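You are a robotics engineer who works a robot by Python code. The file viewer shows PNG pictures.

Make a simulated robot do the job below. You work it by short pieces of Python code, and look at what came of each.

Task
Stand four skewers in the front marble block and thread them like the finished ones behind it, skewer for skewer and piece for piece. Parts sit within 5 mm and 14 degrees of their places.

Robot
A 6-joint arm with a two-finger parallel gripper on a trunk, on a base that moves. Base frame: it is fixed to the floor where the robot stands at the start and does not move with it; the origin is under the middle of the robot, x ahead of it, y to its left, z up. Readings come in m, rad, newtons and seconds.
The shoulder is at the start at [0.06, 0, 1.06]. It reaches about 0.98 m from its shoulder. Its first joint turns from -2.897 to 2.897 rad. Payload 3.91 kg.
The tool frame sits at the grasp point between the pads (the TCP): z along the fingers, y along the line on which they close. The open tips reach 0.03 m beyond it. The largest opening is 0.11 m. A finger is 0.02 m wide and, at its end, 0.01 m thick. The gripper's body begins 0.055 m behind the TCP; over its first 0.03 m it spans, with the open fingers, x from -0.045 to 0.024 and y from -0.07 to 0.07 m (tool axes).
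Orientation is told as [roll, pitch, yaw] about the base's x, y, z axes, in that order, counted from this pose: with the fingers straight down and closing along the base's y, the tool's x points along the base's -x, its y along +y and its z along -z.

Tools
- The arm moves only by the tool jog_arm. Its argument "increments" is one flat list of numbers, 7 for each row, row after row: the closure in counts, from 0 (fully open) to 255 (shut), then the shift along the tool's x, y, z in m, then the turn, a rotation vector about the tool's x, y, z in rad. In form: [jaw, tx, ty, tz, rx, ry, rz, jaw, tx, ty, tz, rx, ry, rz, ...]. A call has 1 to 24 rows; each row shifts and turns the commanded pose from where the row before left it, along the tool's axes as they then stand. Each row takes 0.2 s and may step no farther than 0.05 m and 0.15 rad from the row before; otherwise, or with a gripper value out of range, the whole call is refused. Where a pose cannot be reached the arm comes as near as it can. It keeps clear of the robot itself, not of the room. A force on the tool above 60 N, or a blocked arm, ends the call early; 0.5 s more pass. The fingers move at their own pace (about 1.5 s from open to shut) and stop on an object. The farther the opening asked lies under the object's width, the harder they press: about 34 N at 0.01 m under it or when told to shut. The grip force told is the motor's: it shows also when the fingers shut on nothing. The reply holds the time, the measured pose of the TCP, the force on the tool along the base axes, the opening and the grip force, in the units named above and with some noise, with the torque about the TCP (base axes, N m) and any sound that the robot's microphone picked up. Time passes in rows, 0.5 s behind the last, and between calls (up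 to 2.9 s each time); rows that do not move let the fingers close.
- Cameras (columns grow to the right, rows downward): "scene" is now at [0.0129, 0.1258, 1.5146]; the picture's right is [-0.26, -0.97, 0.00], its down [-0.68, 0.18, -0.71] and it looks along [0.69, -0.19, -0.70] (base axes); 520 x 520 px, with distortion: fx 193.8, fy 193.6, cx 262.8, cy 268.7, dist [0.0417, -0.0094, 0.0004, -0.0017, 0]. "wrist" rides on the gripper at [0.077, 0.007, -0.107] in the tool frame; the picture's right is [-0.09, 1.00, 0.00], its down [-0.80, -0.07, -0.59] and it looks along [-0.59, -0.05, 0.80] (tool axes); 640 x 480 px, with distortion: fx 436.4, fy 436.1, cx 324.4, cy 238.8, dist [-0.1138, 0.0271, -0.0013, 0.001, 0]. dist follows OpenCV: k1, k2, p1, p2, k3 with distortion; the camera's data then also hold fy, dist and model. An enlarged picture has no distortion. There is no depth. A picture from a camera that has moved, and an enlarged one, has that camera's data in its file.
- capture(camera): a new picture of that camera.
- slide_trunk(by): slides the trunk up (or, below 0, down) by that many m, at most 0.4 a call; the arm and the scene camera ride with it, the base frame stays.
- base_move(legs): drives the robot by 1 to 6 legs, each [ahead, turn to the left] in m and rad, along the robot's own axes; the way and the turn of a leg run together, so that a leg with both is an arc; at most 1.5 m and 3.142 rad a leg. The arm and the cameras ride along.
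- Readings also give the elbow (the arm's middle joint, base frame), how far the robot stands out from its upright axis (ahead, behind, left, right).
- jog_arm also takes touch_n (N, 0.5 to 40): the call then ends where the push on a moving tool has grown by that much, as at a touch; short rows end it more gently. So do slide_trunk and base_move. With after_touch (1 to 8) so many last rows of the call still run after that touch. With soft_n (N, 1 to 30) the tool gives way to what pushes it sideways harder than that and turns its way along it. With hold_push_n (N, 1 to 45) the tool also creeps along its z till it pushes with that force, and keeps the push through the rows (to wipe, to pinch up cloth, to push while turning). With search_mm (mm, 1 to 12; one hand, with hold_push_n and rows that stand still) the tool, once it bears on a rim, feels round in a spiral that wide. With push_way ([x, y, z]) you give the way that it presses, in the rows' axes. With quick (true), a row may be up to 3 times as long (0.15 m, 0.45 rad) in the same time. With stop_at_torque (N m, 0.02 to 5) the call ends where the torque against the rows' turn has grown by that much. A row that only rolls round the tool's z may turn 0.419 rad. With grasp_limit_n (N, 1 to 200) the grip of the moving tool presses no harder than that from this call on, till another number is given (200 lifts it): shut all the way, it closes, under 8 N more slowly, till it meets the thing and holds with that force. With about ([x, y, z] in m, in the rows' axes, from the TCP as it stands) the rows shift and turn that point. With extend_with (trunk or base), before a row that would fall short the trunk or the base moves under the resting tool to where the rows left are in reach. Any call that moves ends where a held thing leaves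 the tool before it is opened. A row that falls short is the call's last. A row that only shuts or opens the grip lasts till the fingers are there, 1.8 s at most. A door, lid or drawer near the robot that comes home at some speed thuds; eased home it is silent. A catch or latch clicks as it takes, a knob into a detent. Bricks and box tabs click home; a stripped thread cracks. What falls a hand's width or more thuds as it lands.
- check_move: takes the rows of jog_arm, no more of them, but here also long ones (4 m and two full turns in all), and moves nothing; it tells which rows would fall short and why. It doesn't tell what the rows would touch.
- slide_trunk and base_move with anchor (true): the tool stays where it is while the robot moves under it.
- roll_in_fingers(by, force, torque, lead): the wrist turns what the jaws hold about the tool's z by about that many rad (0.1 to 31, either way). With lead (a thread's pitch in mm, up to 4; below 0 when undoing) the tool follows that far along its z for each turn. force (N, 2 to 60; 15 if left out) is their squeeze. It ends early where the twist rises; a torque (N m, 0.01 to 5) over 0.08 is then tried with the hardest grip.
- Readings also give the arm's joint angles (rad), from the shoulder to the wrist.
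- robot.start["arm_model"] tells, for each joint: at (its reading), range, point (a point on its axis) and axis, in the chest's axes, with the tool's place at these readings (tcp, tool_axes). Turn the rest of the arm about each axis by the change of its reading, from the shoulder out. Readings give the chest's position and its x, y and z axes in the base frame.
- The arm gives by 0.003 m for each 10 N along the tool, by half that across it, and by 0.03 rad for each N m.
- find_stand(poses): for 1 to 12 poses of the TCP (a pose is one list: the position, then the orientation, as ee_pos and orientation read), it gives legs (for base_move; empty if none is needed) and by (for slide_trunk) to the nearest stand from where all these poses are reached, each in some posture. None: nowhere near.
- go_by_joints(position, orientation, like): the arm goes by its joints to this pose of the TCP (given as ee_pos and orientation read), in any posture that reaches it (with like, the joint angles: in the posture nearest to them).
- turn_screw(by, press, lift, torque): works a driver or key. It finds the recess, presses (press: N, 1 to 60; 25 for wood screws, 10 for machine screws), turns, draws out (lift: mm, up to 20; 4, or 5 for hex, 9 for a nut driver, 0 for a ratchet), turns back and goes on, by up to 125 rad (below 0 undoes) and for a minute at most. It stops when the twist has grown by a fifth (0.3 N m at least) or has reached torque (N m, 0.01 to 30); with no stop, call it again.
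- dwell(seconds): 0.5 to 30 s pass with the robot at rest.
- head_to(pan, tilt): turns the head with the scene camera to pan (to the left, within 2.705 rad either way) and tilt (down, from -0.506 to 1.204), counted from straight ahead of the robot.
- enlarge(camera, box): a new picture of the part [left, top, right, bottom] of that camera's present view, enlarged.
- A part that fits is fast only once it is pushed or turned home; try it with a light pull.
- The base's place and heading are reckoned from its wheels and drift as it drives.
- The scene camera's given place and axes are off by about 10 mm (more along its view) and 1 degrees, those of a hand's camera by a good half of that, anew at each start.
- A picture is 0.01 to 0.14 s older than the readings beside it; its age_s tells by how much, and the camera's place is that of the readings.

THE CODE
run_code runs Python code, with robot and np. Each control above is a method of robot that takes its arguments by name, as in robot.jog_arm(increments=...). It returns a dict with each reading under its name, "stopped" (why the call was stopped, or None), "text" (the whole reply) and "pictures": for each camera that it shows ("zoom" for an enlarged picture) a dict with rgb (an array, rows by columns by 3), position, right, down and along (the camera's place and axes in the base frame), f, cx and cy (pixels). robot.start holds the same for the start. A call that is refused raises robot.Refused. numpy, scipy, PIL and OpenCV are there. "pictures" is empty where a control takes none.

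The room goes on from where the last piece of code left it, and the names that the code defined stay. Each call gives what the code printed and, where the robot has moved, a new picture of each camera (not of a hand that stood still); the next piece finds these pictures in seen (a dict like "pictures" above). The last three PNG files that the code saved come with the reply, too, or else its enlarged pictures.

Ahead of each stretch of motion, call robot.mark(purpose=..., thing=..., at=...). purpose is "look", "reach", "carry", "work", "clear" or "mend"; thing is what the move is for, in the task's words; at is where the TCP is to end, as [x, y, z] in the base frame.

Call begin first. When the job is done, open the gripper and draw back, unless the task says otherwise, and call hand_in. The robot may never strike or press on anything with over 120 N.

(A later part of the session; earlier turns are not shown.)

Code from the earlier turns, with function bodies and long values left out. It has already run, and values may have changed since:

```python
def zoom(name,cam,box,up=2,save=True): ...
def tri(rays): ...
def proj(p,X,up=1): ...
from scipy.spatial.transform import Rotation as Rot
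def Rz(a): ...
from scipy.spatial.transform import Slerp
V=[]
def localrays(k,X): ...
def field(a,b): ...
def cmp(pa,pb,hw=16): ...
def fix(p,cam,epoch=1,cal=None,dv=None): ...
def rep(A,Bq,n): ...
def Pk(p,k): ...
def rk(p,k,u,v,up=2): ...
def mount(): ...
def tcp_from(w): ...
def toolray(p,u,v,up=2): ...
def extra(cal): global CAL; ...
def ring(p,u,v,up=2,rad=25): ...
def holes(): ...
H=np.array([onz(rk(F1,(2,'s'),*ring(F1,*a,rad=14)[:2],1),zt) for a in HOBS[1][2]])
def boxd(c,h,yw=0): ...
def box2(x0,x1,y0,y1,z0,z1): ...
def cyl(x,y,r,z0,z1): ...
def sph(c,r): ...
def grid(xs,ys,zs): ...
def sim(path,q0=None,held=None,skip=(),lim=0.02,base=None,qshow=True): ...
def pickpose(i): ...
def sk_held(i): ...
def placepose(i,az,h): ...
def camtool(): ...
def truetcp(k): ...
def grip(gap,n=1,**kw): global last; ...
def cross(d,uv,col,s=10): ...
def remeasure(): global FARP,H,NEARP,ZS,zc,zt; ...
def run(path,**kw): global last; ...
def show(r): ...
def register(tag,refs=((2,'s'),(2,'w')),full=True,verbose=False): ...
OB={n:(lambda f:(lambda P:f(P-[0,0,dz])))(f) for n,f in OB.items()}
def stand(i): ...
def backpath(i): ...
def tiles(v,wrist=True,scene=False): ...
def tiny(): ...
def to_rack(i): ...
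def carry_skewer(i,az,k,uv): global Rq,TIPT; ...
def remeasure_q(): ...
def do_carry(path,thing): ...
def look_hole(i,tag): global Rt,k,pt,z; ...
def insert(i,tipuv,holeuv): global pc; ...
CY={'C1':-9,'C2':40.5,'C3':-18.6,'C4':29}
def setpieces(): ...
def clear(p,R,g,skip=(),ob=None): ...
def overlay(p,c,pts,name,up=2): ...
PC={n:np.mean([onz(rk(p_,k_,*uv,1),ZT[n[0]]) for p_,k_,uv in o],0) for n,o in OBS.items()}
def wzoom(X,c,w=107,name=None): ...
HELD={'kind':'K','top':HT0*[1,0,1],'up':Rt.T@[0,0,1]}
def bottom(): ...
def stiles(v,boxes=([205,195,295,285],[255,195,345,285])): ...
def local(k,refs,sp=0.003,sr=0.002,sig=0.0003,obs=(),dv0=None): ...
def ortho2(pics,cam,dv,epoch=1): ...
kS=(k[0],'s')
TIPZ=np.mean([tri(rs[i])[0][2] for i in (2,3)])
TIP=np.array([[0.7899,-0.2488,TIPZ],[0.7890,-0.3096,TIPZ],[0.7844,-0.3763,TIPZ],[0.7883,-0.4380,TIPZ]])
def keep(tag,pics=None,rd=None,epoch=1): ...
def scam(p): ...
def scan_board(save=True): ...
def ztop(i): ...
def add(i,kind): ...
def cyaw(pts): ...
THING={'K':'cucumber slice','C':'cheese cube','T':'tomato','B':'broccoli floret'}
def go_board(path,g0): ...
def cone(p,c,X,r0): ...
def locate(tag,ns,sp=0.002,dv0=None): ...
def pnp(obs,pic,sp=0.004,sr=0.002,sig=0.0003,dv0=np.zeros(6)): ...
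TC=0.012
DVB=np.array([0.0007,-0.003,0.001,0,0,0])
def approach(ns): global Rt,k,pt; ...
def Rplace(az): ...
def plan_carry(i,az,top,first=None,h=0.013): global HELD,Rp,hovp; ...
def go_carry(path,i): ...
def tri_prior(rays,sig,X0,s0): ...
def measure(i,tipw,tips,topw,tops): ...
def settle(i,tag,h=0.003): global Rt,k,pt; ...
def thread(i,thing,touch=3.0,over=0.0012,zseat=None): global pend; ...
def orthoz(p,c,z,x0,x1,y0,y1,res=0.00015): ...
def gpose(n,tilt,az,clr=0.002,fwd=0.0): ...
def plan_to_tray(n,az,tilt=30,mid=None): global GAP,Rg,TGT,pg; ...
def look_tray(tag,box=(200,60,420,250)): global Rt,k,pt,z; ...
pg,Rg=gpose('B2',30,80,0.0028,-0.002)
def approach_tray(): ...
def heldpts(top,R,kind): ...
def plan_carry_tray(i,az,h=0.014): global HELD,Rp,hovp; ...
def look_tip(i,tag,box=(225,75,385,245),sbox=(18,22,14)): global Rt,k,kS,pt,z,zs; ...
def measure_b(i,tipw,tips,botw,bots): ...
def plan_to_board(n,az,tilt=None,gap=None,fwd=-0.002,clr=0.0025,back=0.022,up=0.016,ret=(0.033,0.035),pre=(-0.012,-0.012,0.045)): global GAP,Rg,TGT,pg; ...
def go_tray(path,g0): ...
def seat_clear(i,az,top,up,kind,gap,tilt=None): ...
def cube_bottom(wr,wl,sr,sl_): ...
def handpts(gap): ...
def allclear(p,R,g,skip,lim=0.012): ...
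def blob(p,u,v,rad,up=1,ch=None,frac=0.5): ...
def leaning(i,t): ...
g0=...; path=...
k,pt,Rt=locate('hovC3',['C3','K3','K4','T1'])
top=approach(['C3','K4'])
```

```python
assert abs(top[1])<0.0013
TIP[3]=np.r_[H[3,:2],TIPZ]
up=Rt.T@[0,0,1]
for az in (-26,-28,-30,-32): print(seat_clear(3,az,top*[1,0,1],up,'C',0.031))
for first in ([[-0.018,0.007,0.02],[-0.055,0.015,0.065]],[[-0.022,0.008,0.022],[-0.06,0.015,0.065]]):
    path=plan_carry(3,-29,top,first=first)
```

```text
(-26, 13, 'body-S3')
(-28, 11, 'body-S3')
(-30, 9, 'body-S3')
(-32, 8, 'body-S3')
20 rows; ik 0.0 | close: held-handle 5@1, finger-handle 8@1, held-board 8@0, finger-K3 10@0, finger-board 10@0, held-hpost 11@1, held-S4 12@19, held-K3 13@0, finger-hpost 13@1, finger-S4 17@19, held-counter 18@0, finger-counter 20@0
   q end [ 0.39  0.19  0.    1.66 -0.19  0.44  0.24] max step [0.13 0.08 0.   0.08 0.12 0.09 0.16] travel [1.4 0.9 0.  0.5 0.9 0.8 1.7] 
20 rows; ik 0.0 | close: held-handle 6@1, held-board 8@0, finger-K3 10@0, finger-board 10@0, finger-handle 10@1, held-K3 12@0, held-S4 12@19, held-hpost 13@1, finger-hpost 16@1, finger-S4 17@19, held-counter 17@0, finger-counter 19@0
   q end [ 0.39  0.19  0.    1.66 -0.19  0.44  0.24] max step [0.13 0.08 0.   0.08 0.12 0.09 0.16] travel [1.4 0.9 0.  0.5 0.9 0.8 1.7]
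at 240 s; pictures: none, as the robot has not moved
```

```python
def cubepts():
    g=np.linspace(-1,1,7)*0.0105;P=np.array([(a,b,c) for a in g for b in g for c in g]);P=P@Rz(np.radians(CY['C3'])).T+PC['C3']-[0,0,0.0105]
    return (P-pt)@Rt
CP=cubepts()
def dens(path,n=6):
    out=[];p0,R0_=pt,Rt
    for p,R,g in path:
        sl=Slerp([0,1],Rot.from_matrix([R0_,R]))
        for t in np.arange(1,n+1)/n: out.append((p0+(p-p0)*t,sl(t).as_matrix(),0.021))
        p0,R0_=p,R
    return out
for first in ([[-0.022,0.008,0.022],[-0.06,0.015,0.065]],[[-0.032,0.008,0.032],[-0.065,0.01,0.07]],[[-0.03,0.003,0.032],[-0.06,0.0,0.07]],[[-0.012,0.004,0.016],[-0.036,0.009,0.034],[-0.065,0.01,0.07]]):
    path=plan_carry(3,-29,top,first=first);D=dens(path[:6])
    print({o:round(min(OB[o](CP@R.T+p).min() for p,R,_ in D)*1e3,1) for o in ('handle','hpost','K3','K4')}, {o:round(min((OB[o](handpts(0.021)['finger'][0]@R.T+p).min()-handpts(0.021)['finger'][1]) for p,R,_ in D)*1e3,1) for o in ('handle','hpost','K3','K4')})
    print(np.round([(p-pt)*1e3 for p,_,_ in path[:5]],1).tolist())
```

```text
20 rows; ik 0.0 | close: held-handle 6@1, held-board 8@0, finger-K3 10@0, finger-board 10@0, finger-handle 10@1, held-K3 12@0, held-S4 12@19, held-hpost 13@1, finger-hpost 16@1, finger-S4 17@19, held-counter 17@0, finger-counter 19@0
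   q end [ 0.39  0.19  0.    1.66 -0.19  0.44  0.24] max step [0.13 0.08 0.   0.08 0.12 0.09 0.16] travel [1.4 0.9 0.  0.5 0.9 0.8 1.7] 
{'handle': np.float64(5.7), 'hpost': np.float64(13.2), 'K3': np.float64(4.8), 'K4': np.float64(40.1)} {'handle': np.float64(9.0), 'hpost': np.float64(15.6), 'K3': np.float64(9.3), 'K4': np.float64(27.3)}
[[-7.6, 2.7, 7.6], [-29.9, 9.5, 30.9], [-54.6, 8.9, 62.9], [-60.1, -18.5, 91.0], [-60.1, -53.3, 118.1]]
20 rows; ik 0.0 | close: held-handle 7@1, held-board 8@0, finger-K3 10@0, finger-board 10@0, finger-handle 10@1, held-K3 12@0, held-S4 12@19, held-hpost 14@1, finger-hpost 16@1, finger-S4 17@19, held-counter 17@0, finger-counter 20@0
   q end [ 0.39  0.19  0.    1.66 -0.19  0.44  0.24] max step [0.13 0.08 0.   0.08 0.12 0.09 0.16] travel [1.4 0.9 0.  0.5 0.9 0.8 1.7] 
{'handle': np.float64(5.7), 'hpost': np.float64(13.7), 'K3': np.float64(4.9), 'K4': np.float64(38.5)} {'handle': np.float64(9.1), 'hpost': np.float64(15.7), 'K3': np.float64(9.3), 'K4': np.float64(27.0)}
[[-7.7, 1.9, 7.7], [-30.6, 7.4, 30.8], [-57.4, 7.0, 63.4], [-64.0, -18.5, 91.9], [-62.7, -53.4, 118.7]]
20 rows; ik 0.0 | close: held-handle 7@1, finger-handle 7@1, held-board 8@0, finger-board 10@0, finger-K3 10@0, held-hpost 12@1, held-S4 12@19, held-K3 12@0, finger-hpost 13@1, finger-S4 17@19, held-counter 18@0, finger-counter 20@0
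   q end [ 0.39  0.19  0.    1.66 -0.19  0.44  0.24] max step [0.13 0.08 0.   0.08 0.12 0.09 0.16] travel [1.4 0.9 0.  0.5 0.9 0.8 1.7] 
{'handle': np.float64(4.2), 'hpost': np.float64(12.4), 'K3': np.float64(6.4), 'K4': np.float64(35.7)} {'handle': np.float64(7.0), 'hpost': np.float64(13.1), 'K3': np.float64(9.4), 'K4': np.float64(26.6)}
[[-7.4, 0.7, 7.9], [-29.4, 2.6, 31.7], [-54.0, -2.5, 65.0], [-60.1, -29.0, 94.1], [-60.1, -62.4, 121.8]]
20 rows; ik 0.0 | close: held-handle 7@1, held-board 9@0, finger-handle 10@0, finger-board 11@0, finger-K3 11@0, held-S4 12@19, held-K3 13@0, held-hpost 14@1, finger-hpost 16@0, finger-S4 17@19, held-counter 18@0
   q end [ 0.39  0.19  0.    1.66 -0.19  0.44  0.24] max step [0.13 0.08 0.   0.08 0.12 0.09 0.16] travel [1.4 0.9 0.  0.5 0.9 0.8 1.7] 
{'handle': np.float64(5.9), 'hpost': np.float64(13.8), 'K3': np.float64(5.2), 'K4': np.float64(38.9)} {'handle': np.float64(9.3), 'hpost': np.float64(16.0), 'K3': np.float64(9.6), 'K4': np.float64(27.3)}
[[-6.5, 2.2, 8.6], [-30.6, 7.8, 30.1], [-57.7, 7.7, 62.7], [-64.0, -18.0, 91.5], [-62.8, -53.0, 118.4]]
at 240 s; pictures: none, as the robot has not moved
```

```python
path=plan_carry(3,-29,top,first=[[-0.032,0.009,0.032],[-0.065,0.01,0.07]])
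d=np.array([-1,0.29,1.0])
slow=[(pt+d*s,Rt,0) for s in (0.003,0.009,0.018,0.029)]+[(pt+np.array([-0.042,0.0095,0.044]),Slerp([0,1],Rot.from_matrix([Rt,path[2][1]]))(0.3).as_matrix(),0)]
print(path[2][2],np.round((path[2][0]-pt)*1e3,1))
path=[(a,b,path[2][2]) for a,b,_ in slow]+path[2:]
D=dens(path[:8]);print({o:round(min(OB[o](CP@R.T+p).min() for p,R,_ in D)*1e3,1) for o in ('handle','hpost','K3','K4')},len(path))
r=go_carry(path,3)
look_tip(3,'tipC3')
```

```text
20 rows; ik 0.0 | close: held-handle 7@1, held-board 8@0, finger-K3 10@0, finger-board 10@0, finger-handle 10@1, held-K3 12@0, held-S4 12@19, held-hpost 14@1, finger-hpost 16@1, finger-S4 17@19, held-counter 17@0, finger-counter 20@0
   q end [ 0.39  0.19  0.    1.66 -0.19  0.44  0.24] max step [0.13 0.08 0.   0.08 0.12 0.09 0.16] travel [1.4 0.9 0.  0.5 0.9 0.8 1.7] 
0.0 [-57.4   7.3  63.3]
{'handle': np.float64(6.0), 'hpost': np.float64(13.8), 'K3': np.float64(4.6), 'K4': np.float64(39.3)} 23
t 241.3 pos [0.6547 0.1256 0.9512] err mm [-0.5  1.7  2.1] rot [-0.4 -0.6 -1.3] F [0.7, -0.1, 0.9] gap 0.021 10.4 q [-0.841, 0.302, 0.0, 1.929, -1.11, 0.902, 1.925] chest z 0.9111 stop None
    ['mean force: [-0.02, -0.2, 0.08]']
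t 246.2 pos [ 0.7717 -0.4266  1.0947] err mm [0.9 2.7 1.8] rot [2.2 0.2 9.1] F [-0.1, -0.2, -1.2] gap 0.021 9.7 q [0.389, 0.19, 0.0, 1.663, -0.178, 0.442, 0.227] chest z 0.9111 stop None
(48, 'w') 390 pts med 0.04 dv [-0.62  0.61 -1.27 -0.38  1.95 -0.71] sd [0.2  0.28 0.27 0.59 0.61 0.59]
true-cmd [0.4931 1.7256 1.3812] [2.1182 1.2038 9.103 ]
tipC3 2.76 times; it has an f, cx and cy of its own 1206.1 375.3 462.5 (480, 640, 3)
{'tip': array([608., 267.]), 'top': array([676., 830.]), 'bot': array([653., 511.])} bot-tip mm [ 2.544   0.4457 15.8403]
(48, 's') 350 pts med 0.02 dv [ 0.13  0.28  0.55 -0.05 -0.06  0.38] sd [0.17 0.25 0.32 0.37 0.29 0.2 ]
tipC3s 14.53 times; it has an f, cx and cy of its own 2816.0 -478.9 1423.7 (520, 520, 3)
{'tip': array([566., 676.]), 'top': array([608., 382.]), 'bot': array([577., 548.])}
at 246 s; pictures: scene, wrist, tipC3.png, tipC3s.png
```

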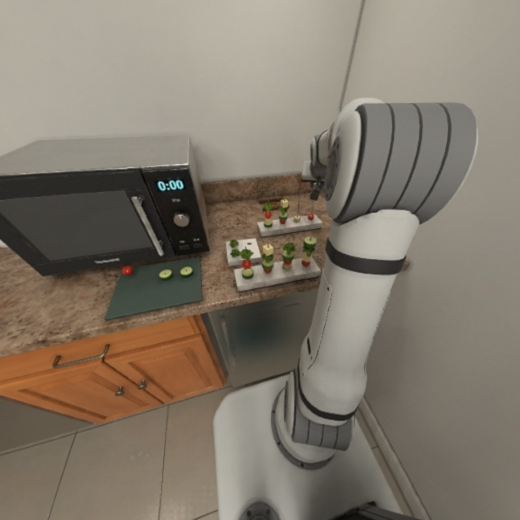

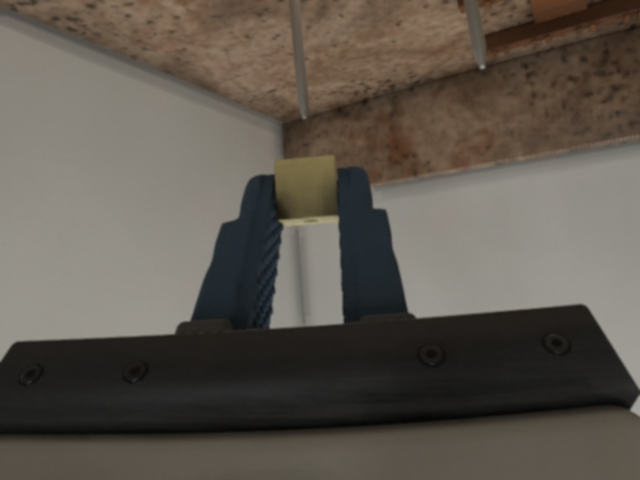

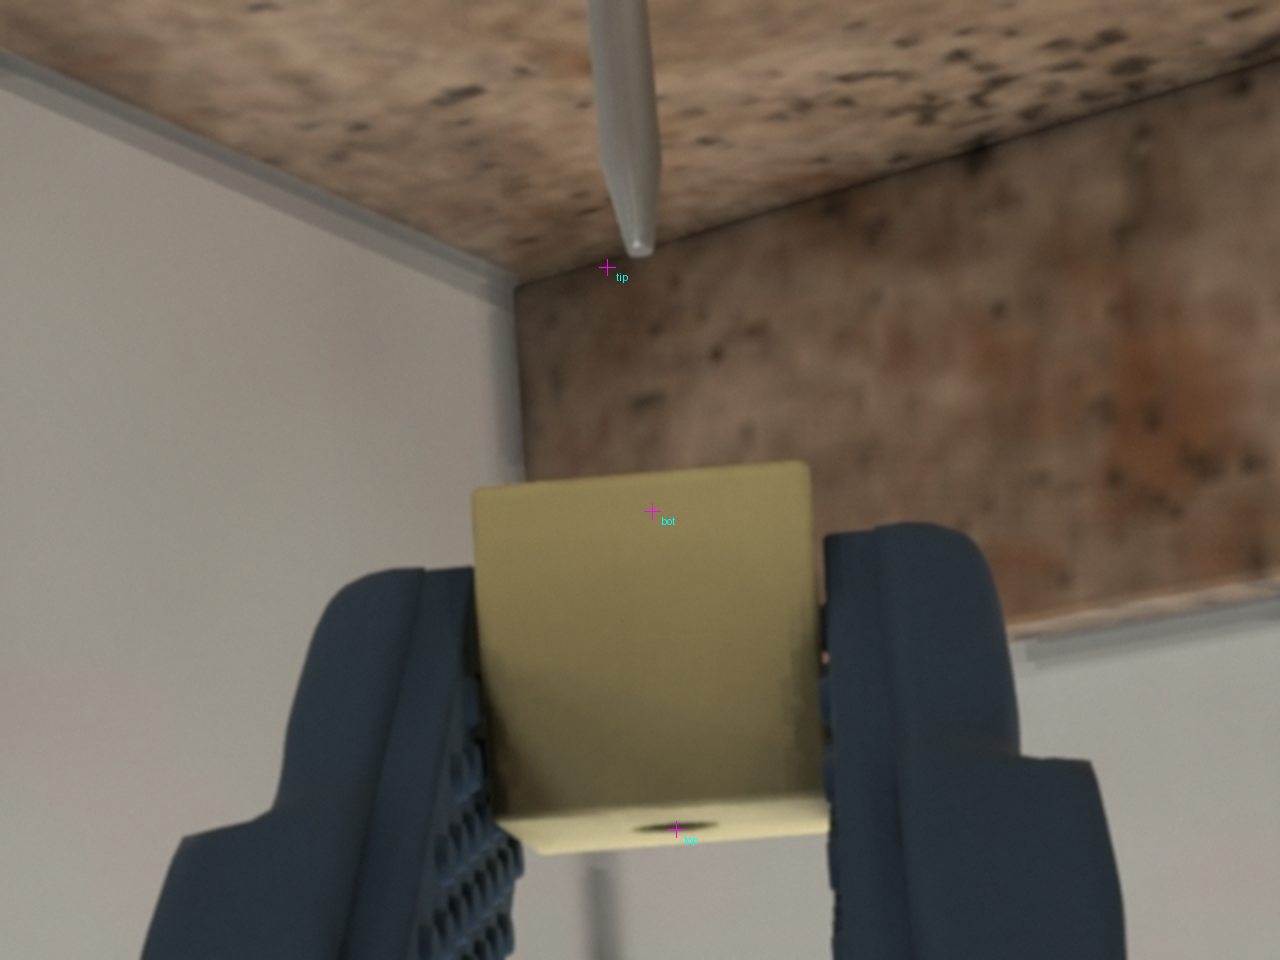

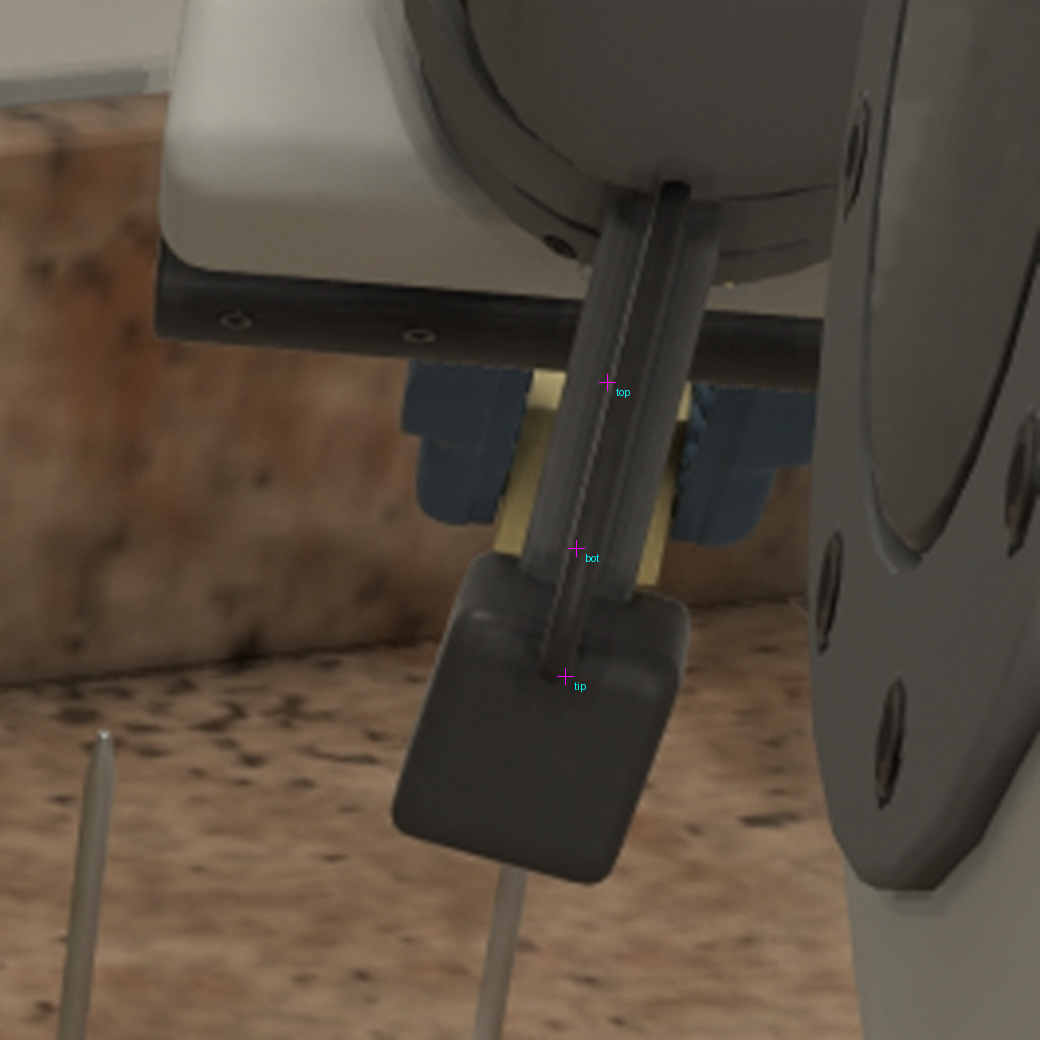

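```python
print(TIPZ,TIP)
z3=zoom('tip3w','wrist',[430,25,536,105],up=2,save=False);overlay(z3,Pk(z3,k),{'S3':np.r_[H[2,:2],TIPZ]},'tip3w')
z4=zoom('tip4w','wrist',[250,70,356,150],up=2,save=False);overlay(z4,Pk(z4,k),{'S4':np.r_[H[3,:2],TIPZ]},'tip4w')
u,w=proj(fix(V[k[0]]['scene'],'s'),np.r_[H[2,:2],TIPZ]);zs3=zoom('tip3s','scene',[int(u-14),int(w-10),int(u+22),int(w+26)],save=False);overlay(zs3,Pk(zs3,kS),{'S3':np.r_[H[2,:2],TIPZ],'S4':np.r_[H[3,:2],TIPZ]},'tip3s')
```

```text
1.0489536307924854 [[ 0.79   -0.2524  1.049 ]
 [ 0.7879 -0.3118  1.0489]
 [ 0.7846 -0.3764  1.0489]
 [ 0.7861 -0.4374  1.049 ]]
tip3w 5.40 times; it has an f, cx and cy of its own 2355.9 -569.9 1213.8 (480, 640, 3)
tip4w 5.79 times; it has an f, cx and cy of its own 2527.8 446.9 997.0 (480, 640, 3)
tip3s 14.50 times; it has an f, cx and cy of its own 2809.6 -320.1 1221.7 (520, 520, 3)
at 246 s; pictures: tip3w.png, tip4w.png, tip3s.png
```

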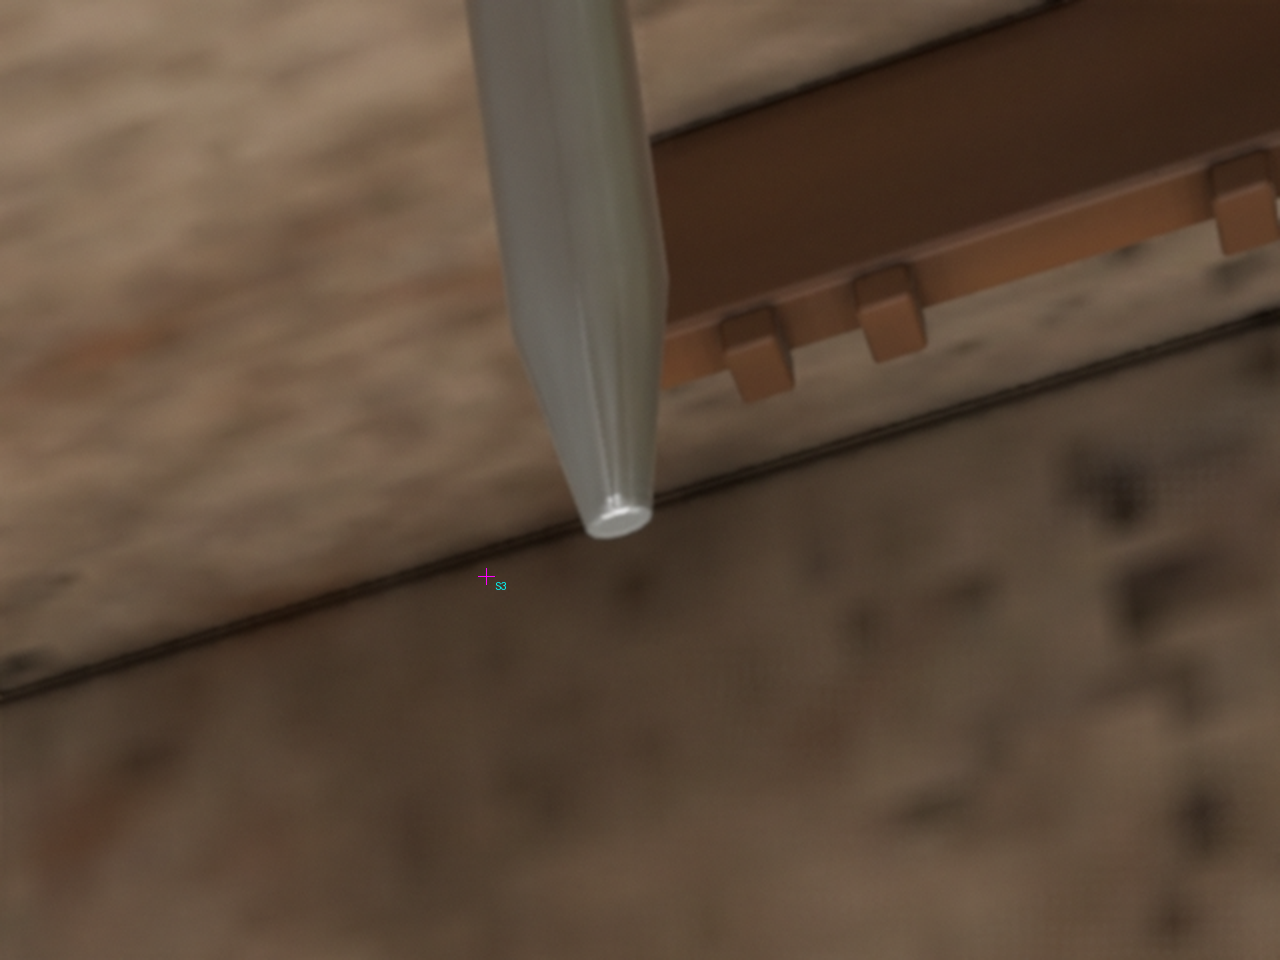

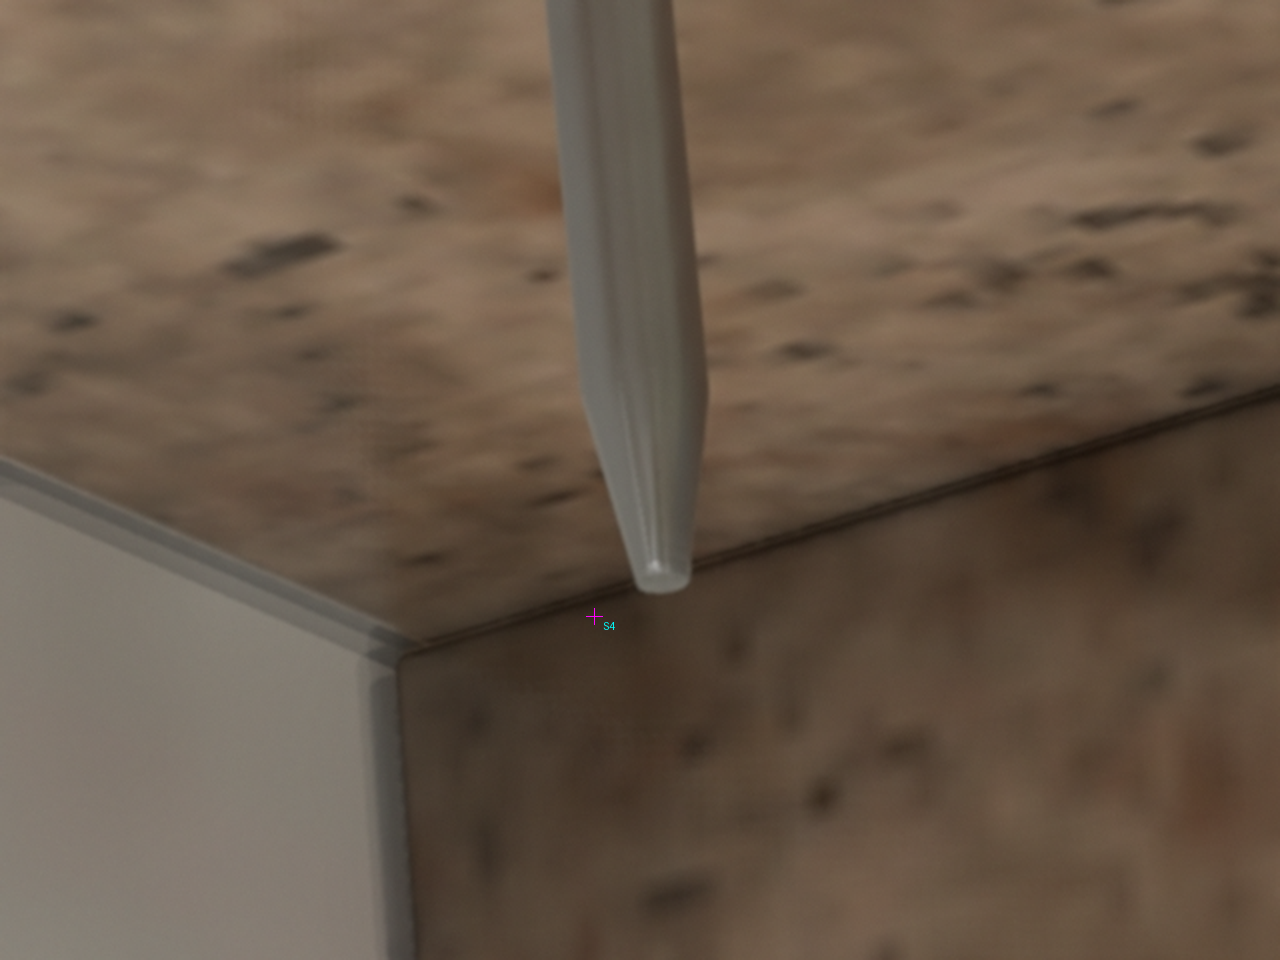

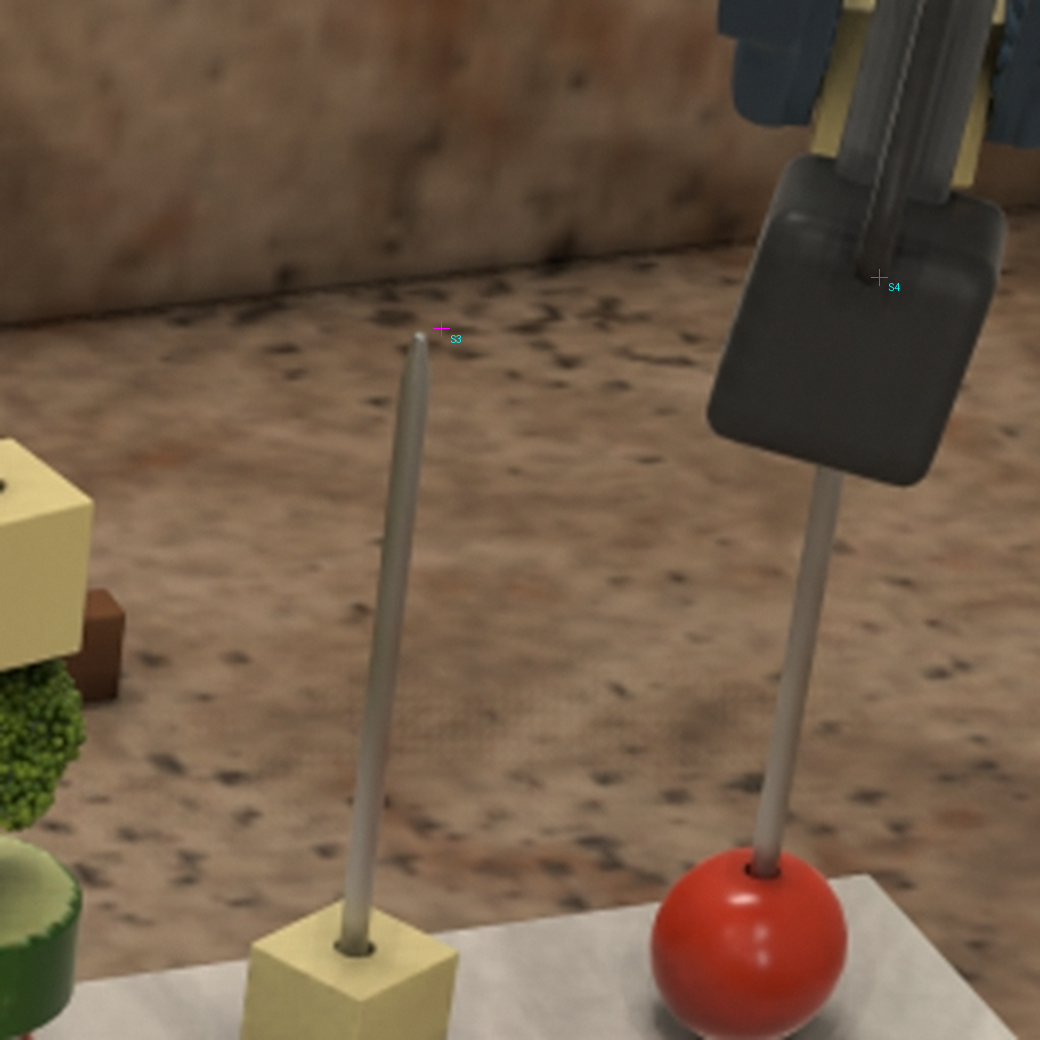

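```python
X3,e=tri([rk(z3,k,619,522),rk(zs3,kS,420,337)]);print('S3 free',X3,np.array(e)*1e3,(X3-H[2])[:2]*1e3)
for zt_ in (X3[2],TIPZ,TIPZ-0.0001,TIPZ-0.0003):
    out=[]
    for (o,d),h_ in ((rk(z3,k,619,522),H[2]),(rk(zs3,kS,420,337),H[2]),(rk(z4,k,663,582),H[3])):
        X=o+d*(zt_-o[2])/d[2];out.append(np.round((X-h_)[:2]*1e3,2))
    print(round(zt_,5),out,np.linalg.norm(out[2]))
# scene shaft plane for S4
o,d1=rk(zs3,kS,829,475);_,d2=rk(zs3,kS,767,855);n=np.cross(d1,d2);n/=np.linalg.norm(n);print(n,'hole dist',(H[3]-o)@n*1e3)
ow,dw=rk(z4,k,663,582);print('wrist ray',dw,np.degrees(np.arcsin(dw[2])),np.degrees(np.arctan2(dw[1],dw[0])))
for zt_ in (X3[2],TIPZ-0.0001): print(((ow+dw*(zt_-ow[2])/dw[2])-o)@n*1e3)
```

```text
S3 free [ 0.7858 -0.372   1.0491] [0.14 0.14] [-1.4781  3.6716]
1.04909 [array([-1.13,  3.61]), array([-1.8 ,  3.82]), array([-1.24,  3.43])] 3.647259244967377
1.04895 [array([-0.82,  3.56]), array([-1.51,  3.68]), array([-0.93,  3.23])] 3.361220016601115
1.04885 [array([-0.59,  3.52]), array([-1.3 ,  3.57]), array([-0.7 ,  3.08])] 3.158543968349974
1.04865 [array([-0.14,  3.45]), array([-0.89,  3.37]), array([-0.25,  2.79])] 2.801178323491741
[ 0.5039  0.8635 -0.0227] hole dist 0.09217793135046946
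wrist ray [ 0.7839 -0.5133 -0.3493] -20.447135133522956 -33.22005377220541
-0.046047690079255105
-0.07351118546803659
at 246 s; pictures: none, as the robot has not moved
```

```python
measure(3,(640,251),None,(675,826),None)
TIP[3]=ow+dw*(1.04902-ow[2])/dw[2];print(TIP[3],(pt+Rt@bottom()-TIP[3])*1e3)
TIP[2]=X3.copy();leaning(2,X3)
for az in (-29,):print(seat_clear(3,az,HELD['top'],HELD['up'],'C',0.031),seat_clear(3,az,HELD['top'],HELD['up'],'C',0.021))
print(np.degrees(np.arccos((Rt@HELD['up'])[2])))
```

```text
tip [ 0.7854 -0.4343  1.0489] [0.] lean [-0.7115  3.0691]
top in tool [-6.445  -0.0475 20.5725] [0.] was [-6.6509 -0.     20.4387]
bot-tip mm [ 3.2022 -2.6486 15.6986]
[ 0.785  -0.4341  1.049 ] [ 3.5667 -2.904  15.5308]
(-29, 10, 'body-S3') (-29, 10, 'body-S3')
0.1395942718675875
at 246 s; pictures: none, as the robot has not moved
```

```python
off=settle(3,'setC3')
z=zoom('setC3','wrist',[225,85,385,245],up=2,save=False);overlay(z,Pk(z,k),{'tip':TIP[3],'top':pt+Rt@HELD['top'],'bot':pt+Rt@bottom()},'setC3')
print({n:proj(Pk(z,k),X,2).round(1) for n,X in {'tip':TIP[3],'top':pt+Rt@HELD['top'],'bot':pt+Rt@bottom()}.items()})
```

```text
t 247.8 pos [ 0.7687 -0.4255  1.0817] err mm [ 1.  -0.8 -0. ] rot [-0.4 -0.6  1.3] F [0.6, -1.6, 0.0] gap 0.021 9.9 q [0.386, 0.185, 0.0, 1.705, -0.201, 0.407, 0.253] chest z 0.9111 stop None
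(49, 'w') 295 pts med 0.03 dv [ 0.45  0.45 -1.5  -0.63 -0.41 -1.31] sd [0.18 0.25 0.24 0.6  0.51 0.51]
bot-tip mm [0.4966 0.5806 1.8957]
setC3 2.94 times; it has an f, cx and cy of its own 1284.2 378.7 461.3 (480, 640, 3)
{'tip': array([637.8, 448.2]), 'top': array([677. , 817.3]), 'bot': array([652.3, 478. ])}
at 248 s; pictures: scene, wrist, setC3.png
```

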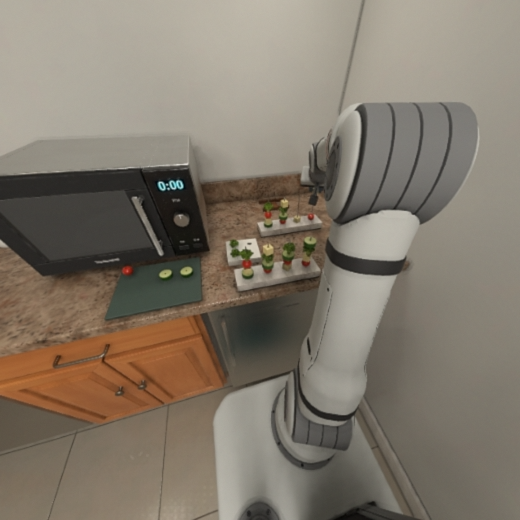

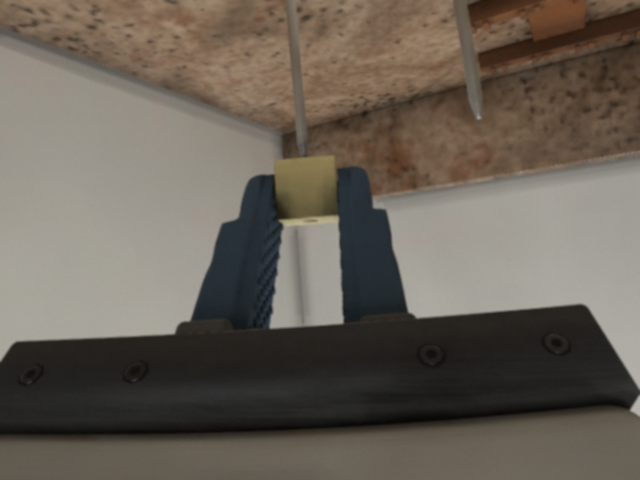

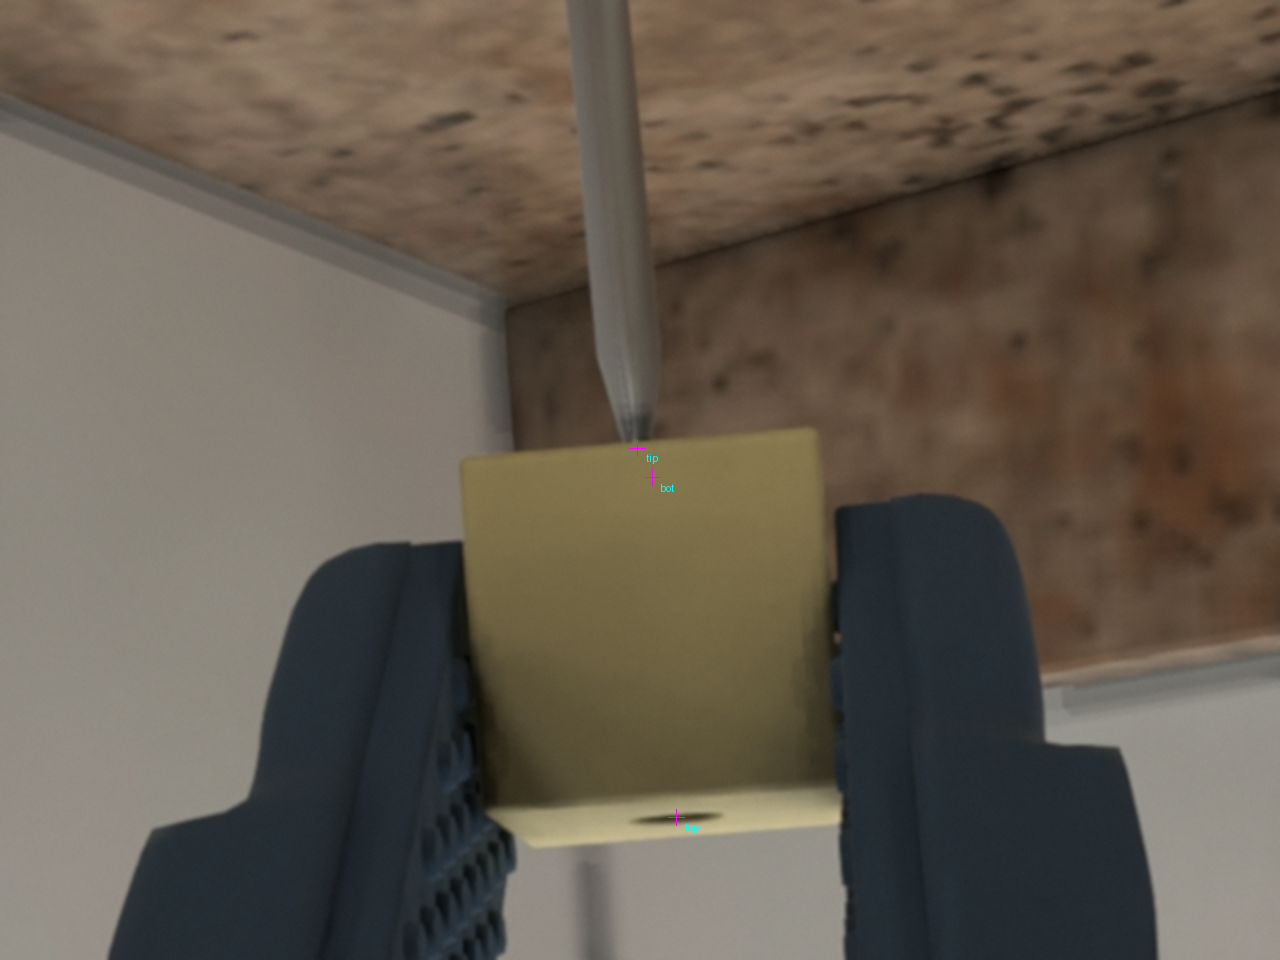

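```python
r=thread(3,THING['C'])
```

```text
6 rows; ik 0.0 | close: finger-P41 1@5, finger-S4 7@1, body-S3 11@5
t 252.1 pos [ 0.7683 -0.4287  0.9953] err mm [-0.4 -0.8  2.5] rot [0.1 1.3 0.6] F [0.2, -0.9, -0.3] gap 0.021 9.8 q [0.393, 0.262, 0.0, 1.852, -0.398, 0.19, 0.454] chest z 0.9111 stop None
above seat mm [ 0.   0.  -1.2] [-0.4479 -0.7608  1.3438]
at 252 s; pictures: scene, wrist
```

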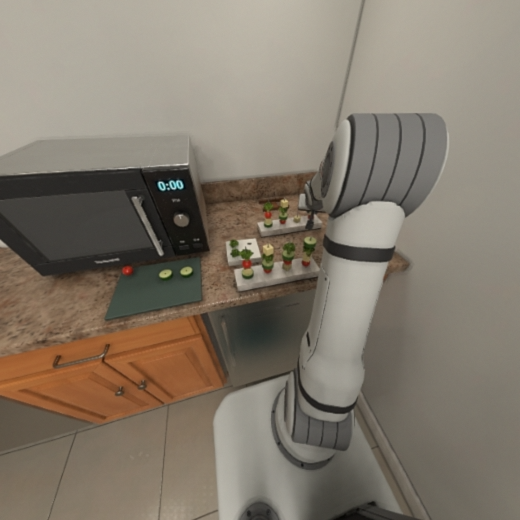

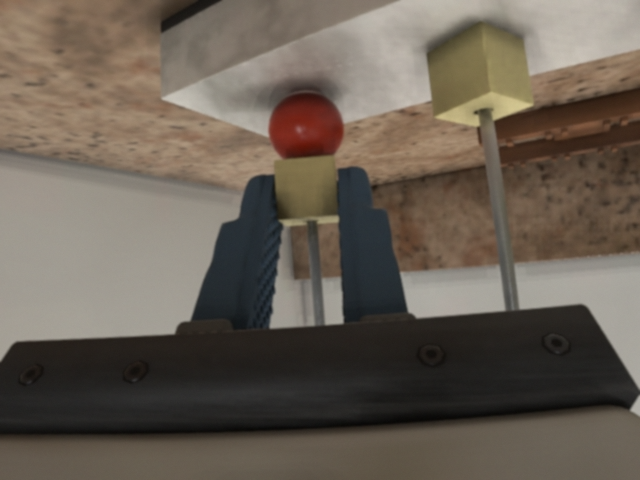

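```python
add(3,'C')
scan_board(False)
for tilt in (36,39,42,45):
    pg_,Rg_=gpose('T1',tilt,0,0.0025,-0.002);tp=Rg_.T@(PC['T1']-pg_);up=Rg_.T@[0,0,1]
    print(tilt,np.round(tp*1e3,1),[seat_clear(2,az,tp,up,'T',0.037) for az in (-10,-5,0,5,10,15)])
for az in (-3,0,10):
    print('az',az);path,g0=plan_to_board('T1',az,tilt=41,ret=(0.04,0.03),pre=(-0.045,-0.008,0.035))
```

```text
board shifts mm {'T1': [-0.4, -0.1], 'K3': [-0.4, -0.1], 'K4': [-0.3, -0.1]}
36 [-4.4  0.  13.5] [(-10, 6, 'finger-P23'), (-5, 9, 'finger-P23'), (0, 9, 'finger-P23'), (5, 10, 'finger-P23'), (10, 9, 'body-S4'), (15, 4, 'body-S4')]
39 [-5.3  0.  14.3] [(-10, 7, 'finger-P23'), (-5, 9, 'finger-P23'), (0, 10, 'finger-P23'), (5, 10, 'finger-P23'), (10, 11, 'finger-P42'), (15, 8, 'body-S4')]
42 [-6.1  0.  15.1] [(-10, 8, 'finger-P23'), (-5, 9, 'finger-P23'), (0, 10, 'finger-P23'), (5, 11, 'finger-P23'), (10, 11, 'finger-P42'), (15, 10, 'finger-P42')]
45 [-6.8  0.  16. ] [(-10, 8, 'finger-P23'), (-5, 9, 'finger-P23'), (0, 10, 'finger-P23'), (5, 12, 'finger-P23'), (10, 11, 'finger-P42'), (15, 10, 'finger-P42')]
az -3
22 rows; ik 0.0 | close: finger-P42 -0@0, finger-P41 9@0, finger-S4 13@0, finger-T1 19@21, body-S3 20@0, finger-P31 21@0, finger-S3 21@0
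   q end [-0.93  0.35  0.    1.7  -0.82  0.84  1.47] max step [0.13 0.08 0.   0.06 0.1  0.09 0.13] travel [1.4 1.1 0.  0.6 0.8 0.8 1.4] 
final: 6 rows; ik 0.0 | close: finger-board 3@5, finger-T1 6@5, finger-counter 12@5
   q end [-0.91  0.39  0.    1.72 -0.87  0.77  1.52] max step [0.01 0.01 0.   0.01 0.01 0.02 0.01] travel [0.  0.  0.  0.  0.1 0.1 0.1] 
az 0
22 rows; ik 0.0 | close: finger-P42 -0@0, finger-P41 9@0, finger-S4 13@0, finger-T1 19@21, body-S3 20@0, finger-P31 21@0, finger-S3 21@0
   q end [-0.92  0.33  0.    1.72 -0.82  0.79  1.42] max step [0.13 0.08 0.   0.06 0.11 0.09 0.13] travel [1.4 1.1 0.  0.6 0.8 0.8 1.4] 
final: 6 rows; ik 0.0 | close: finger-board 3@5, finger-T1 6@5, finger-counter 12@5
   q end [-0.9   0.38  0.    1.74 -0.88  0.73  1.48] max step [0.01 0.01 0.   0.01 0.01 0.02 0.01] travel [0.  0.1 0.  0.  0.1 0.1 0.1] 
az 10
22 rows; ik 0.0 | close: finger-P42 -0@0, finger-P41 9@0, finger-S4 13@0, finger-T1 19@21, body-S3 20@0, finger-P31 21@0, finger-S3 21@0
   q end [-0.88  0.28  0.    1.79 -0.79  0.64  1.25] max step [0.13 0.08 0.   0.05 0.13 0.09 0.15] travel [1.4 1.1 0.  0.5 0.9 0.8 1.3] 
final: 6 rows; ik 0.0 | close: finger-board 3@5, finger-T1 6@5, finger-counter 12@5
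   q end [-0.86  0.34  0.    1.81 -0.86  0.58  1.32] max step [0.   0.02 0.   0.01 0.02 0.01 0.02] travel [0.  0.1 0.  0.  0.1 0.1 0.1]
at 252 s; pictures: 535_zoom.png
```

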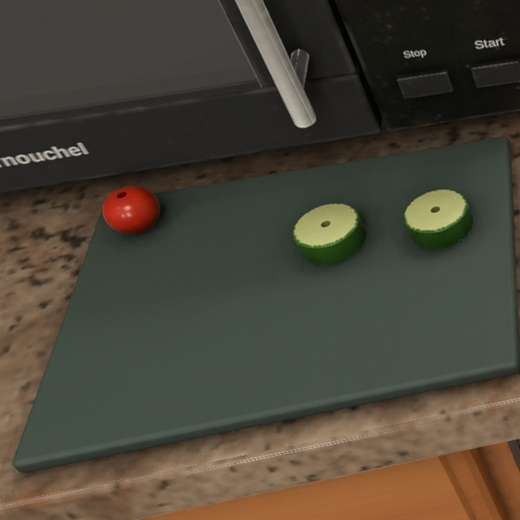

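```python
path,g0=plan_to_board('T1',4,tilt=41,ret=(0.04,0.03),pre=(-0.04,-0.015,0.035))
r=go_board(path,g0); k,pt,Rt=locate('hovT1',['T1','K3','K4'])
```

```text
21 rows; ik 0.0 | close: finger-P42 -0@0, finger-P41 9@0, finger-S4 13@0, finger-T1 19@20, body-S3 20@0, finger-P31 21@0, finger-S3 21@0
   q end [-0.91  0.31  0.    1.75 -0.81  0.73  1.36] max step [0.13 0.08 0.   0.06 0.13 0.09 0.14] travel [1.4 1.1 0.  0.6 0.9 0.8 1.4] 
final: 6 rows; ik 0.0 | close: finger-board 3@5, finger-T1 6@5, finger-counter 12@5
   q end [-0.88  0.36  0.    1.77 -0.87  0.67  1.42] max step [0.01 0.01 0.   0.01 0.01 0.02 0.02] travel [0.  0.1 0.  0.  0.1 0.1 0.1] 
t 252.6 pos [ 0.7685 -0.4288  0.9949] err mm [-0.2 -0.9  2.1] rot [-0.3 -0.8 -7.6] F [-0.1, 0.7, 0.2] gap 0.0307 0.0 q [0.391, 0.264, 0.0, 1.85, -0.44, 0.194, 0.504] chest z 0.9111 stop None
    ['mean force: [0.0, -0.3, 0.14]']
t 257.2 pos [0.6435 0.2366 0.9842] err mm [ 3.4  1.  -0.8] rot [-2.8 -3.6 -5.4] F [0.3, -1.1, -0.2] gap 0.0385 0.1 q [-0.908, 0.319, 0.0, 1.74, -0.82, 0.735, 1.365] chest z 0.9111 stop None
T1 r mm 13.68 1.0
(50, 'w') dv [-0.06 -2.85 -1.09  0.01  0.28  0.02] {'T1': 0.04} true-cmd [ 3.81 -4.04 -1.76] [-3.7 -3.2 -7.1]
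at 257 s; pictures: scene, wrist, loc.png
```

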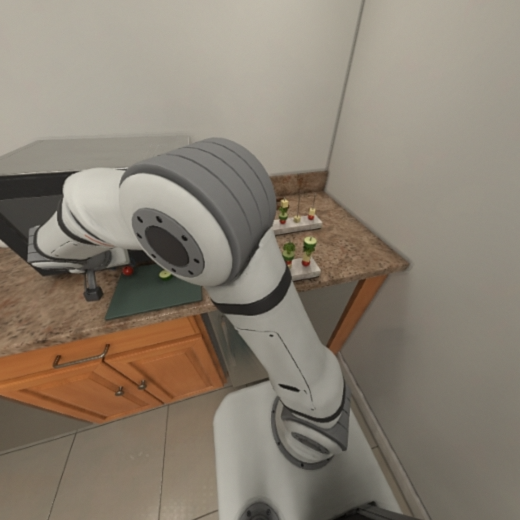

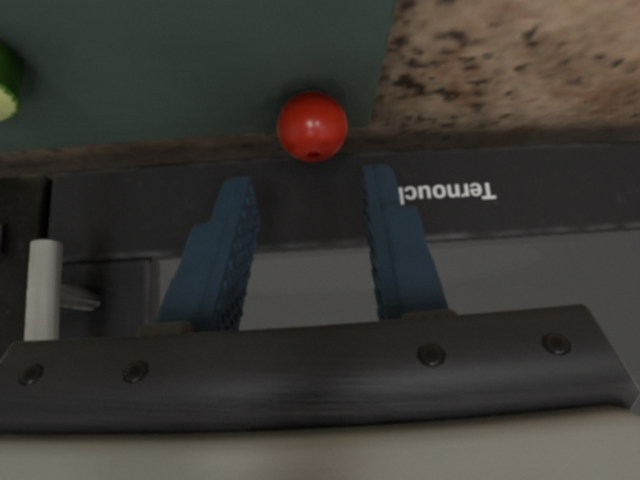

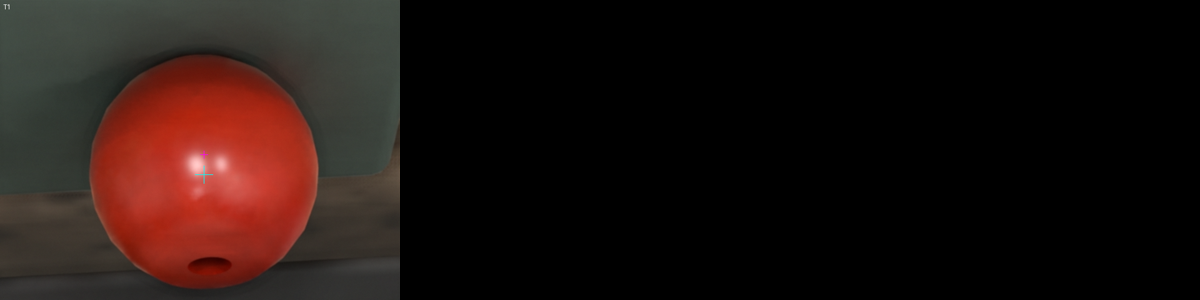

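```python
print(DVB*1e3)
top=approach(['T1'])
```

```text
[ 0.7 -3.   1.   0.   0.   0. ]
t 258.6 pos [0.6542 0.2374 0.9511] err mm [-0.3  3.3 -0.3] rot [-1.9  5.5  1.9] F [1.1, 0.3, 0.2] gap 0.0385 0.0 q [-0.89, 0.37, 0.0, 1.756, -0.859, 0.675, 1.408] chest z 0.9111 stop None
T1 r mm 13.47 0.89
(51, 'w') dv [ 0.39 -4.24  0.8  -0.06 -0.22 -0.17] {'T1': 0.04} true-cmd [-0.53  0.46  1.32] [0.3 5.6 3.5]
hole top in tool mm [-5.4166 -0.5512 16.1357]
at 259 s; pictures: scene, wrist, loc.png
```

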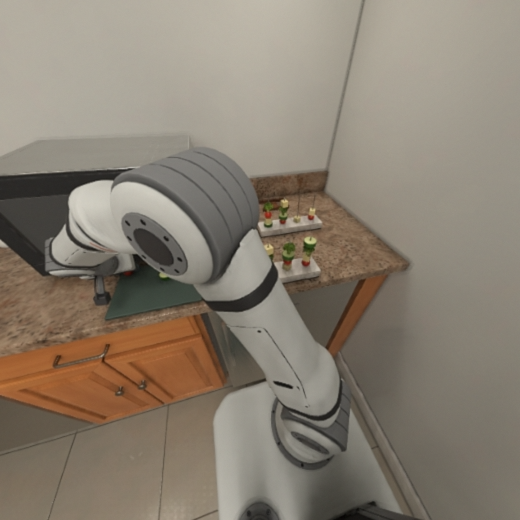

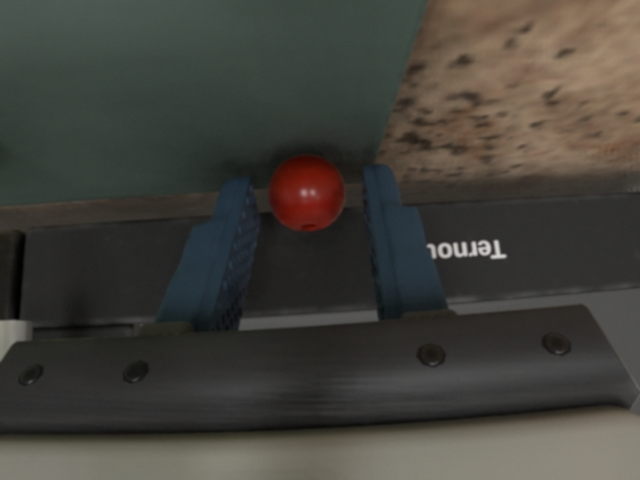

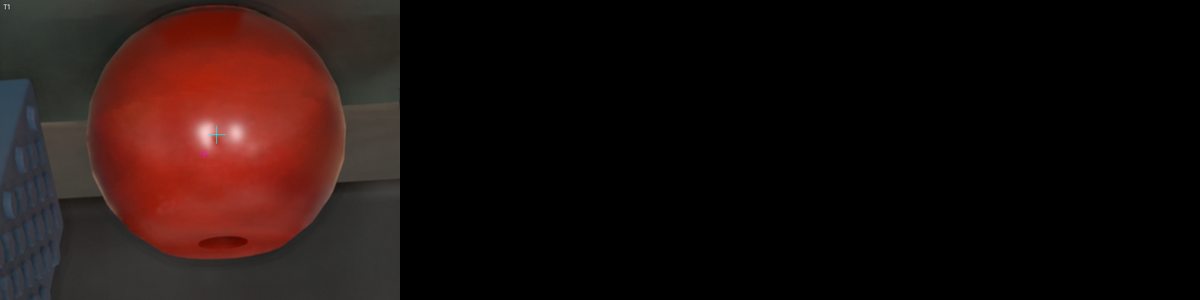

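```python
print(TC)
z=zoom('atT1','wrist',[227,135,387,255],up=2,save=False);c=Pk(z,k);overlay(z,c,{'top':PC['T1'],'c':PC['T1']-[0,0,TC]},'atT1')
print(proj(c,PC['T1'],2),np.linalg.norm(PC['T1']-[0,0,TC]-c['position']))
```

```text
0.012
atT1 3.95 times; it has an f, cx and cy of its own 1725.3 390.1 415.3 (480, 640, 3)
[655.8646 727.7412] 0.15566930456691827
at 259 s; pictures: atT1.png
```

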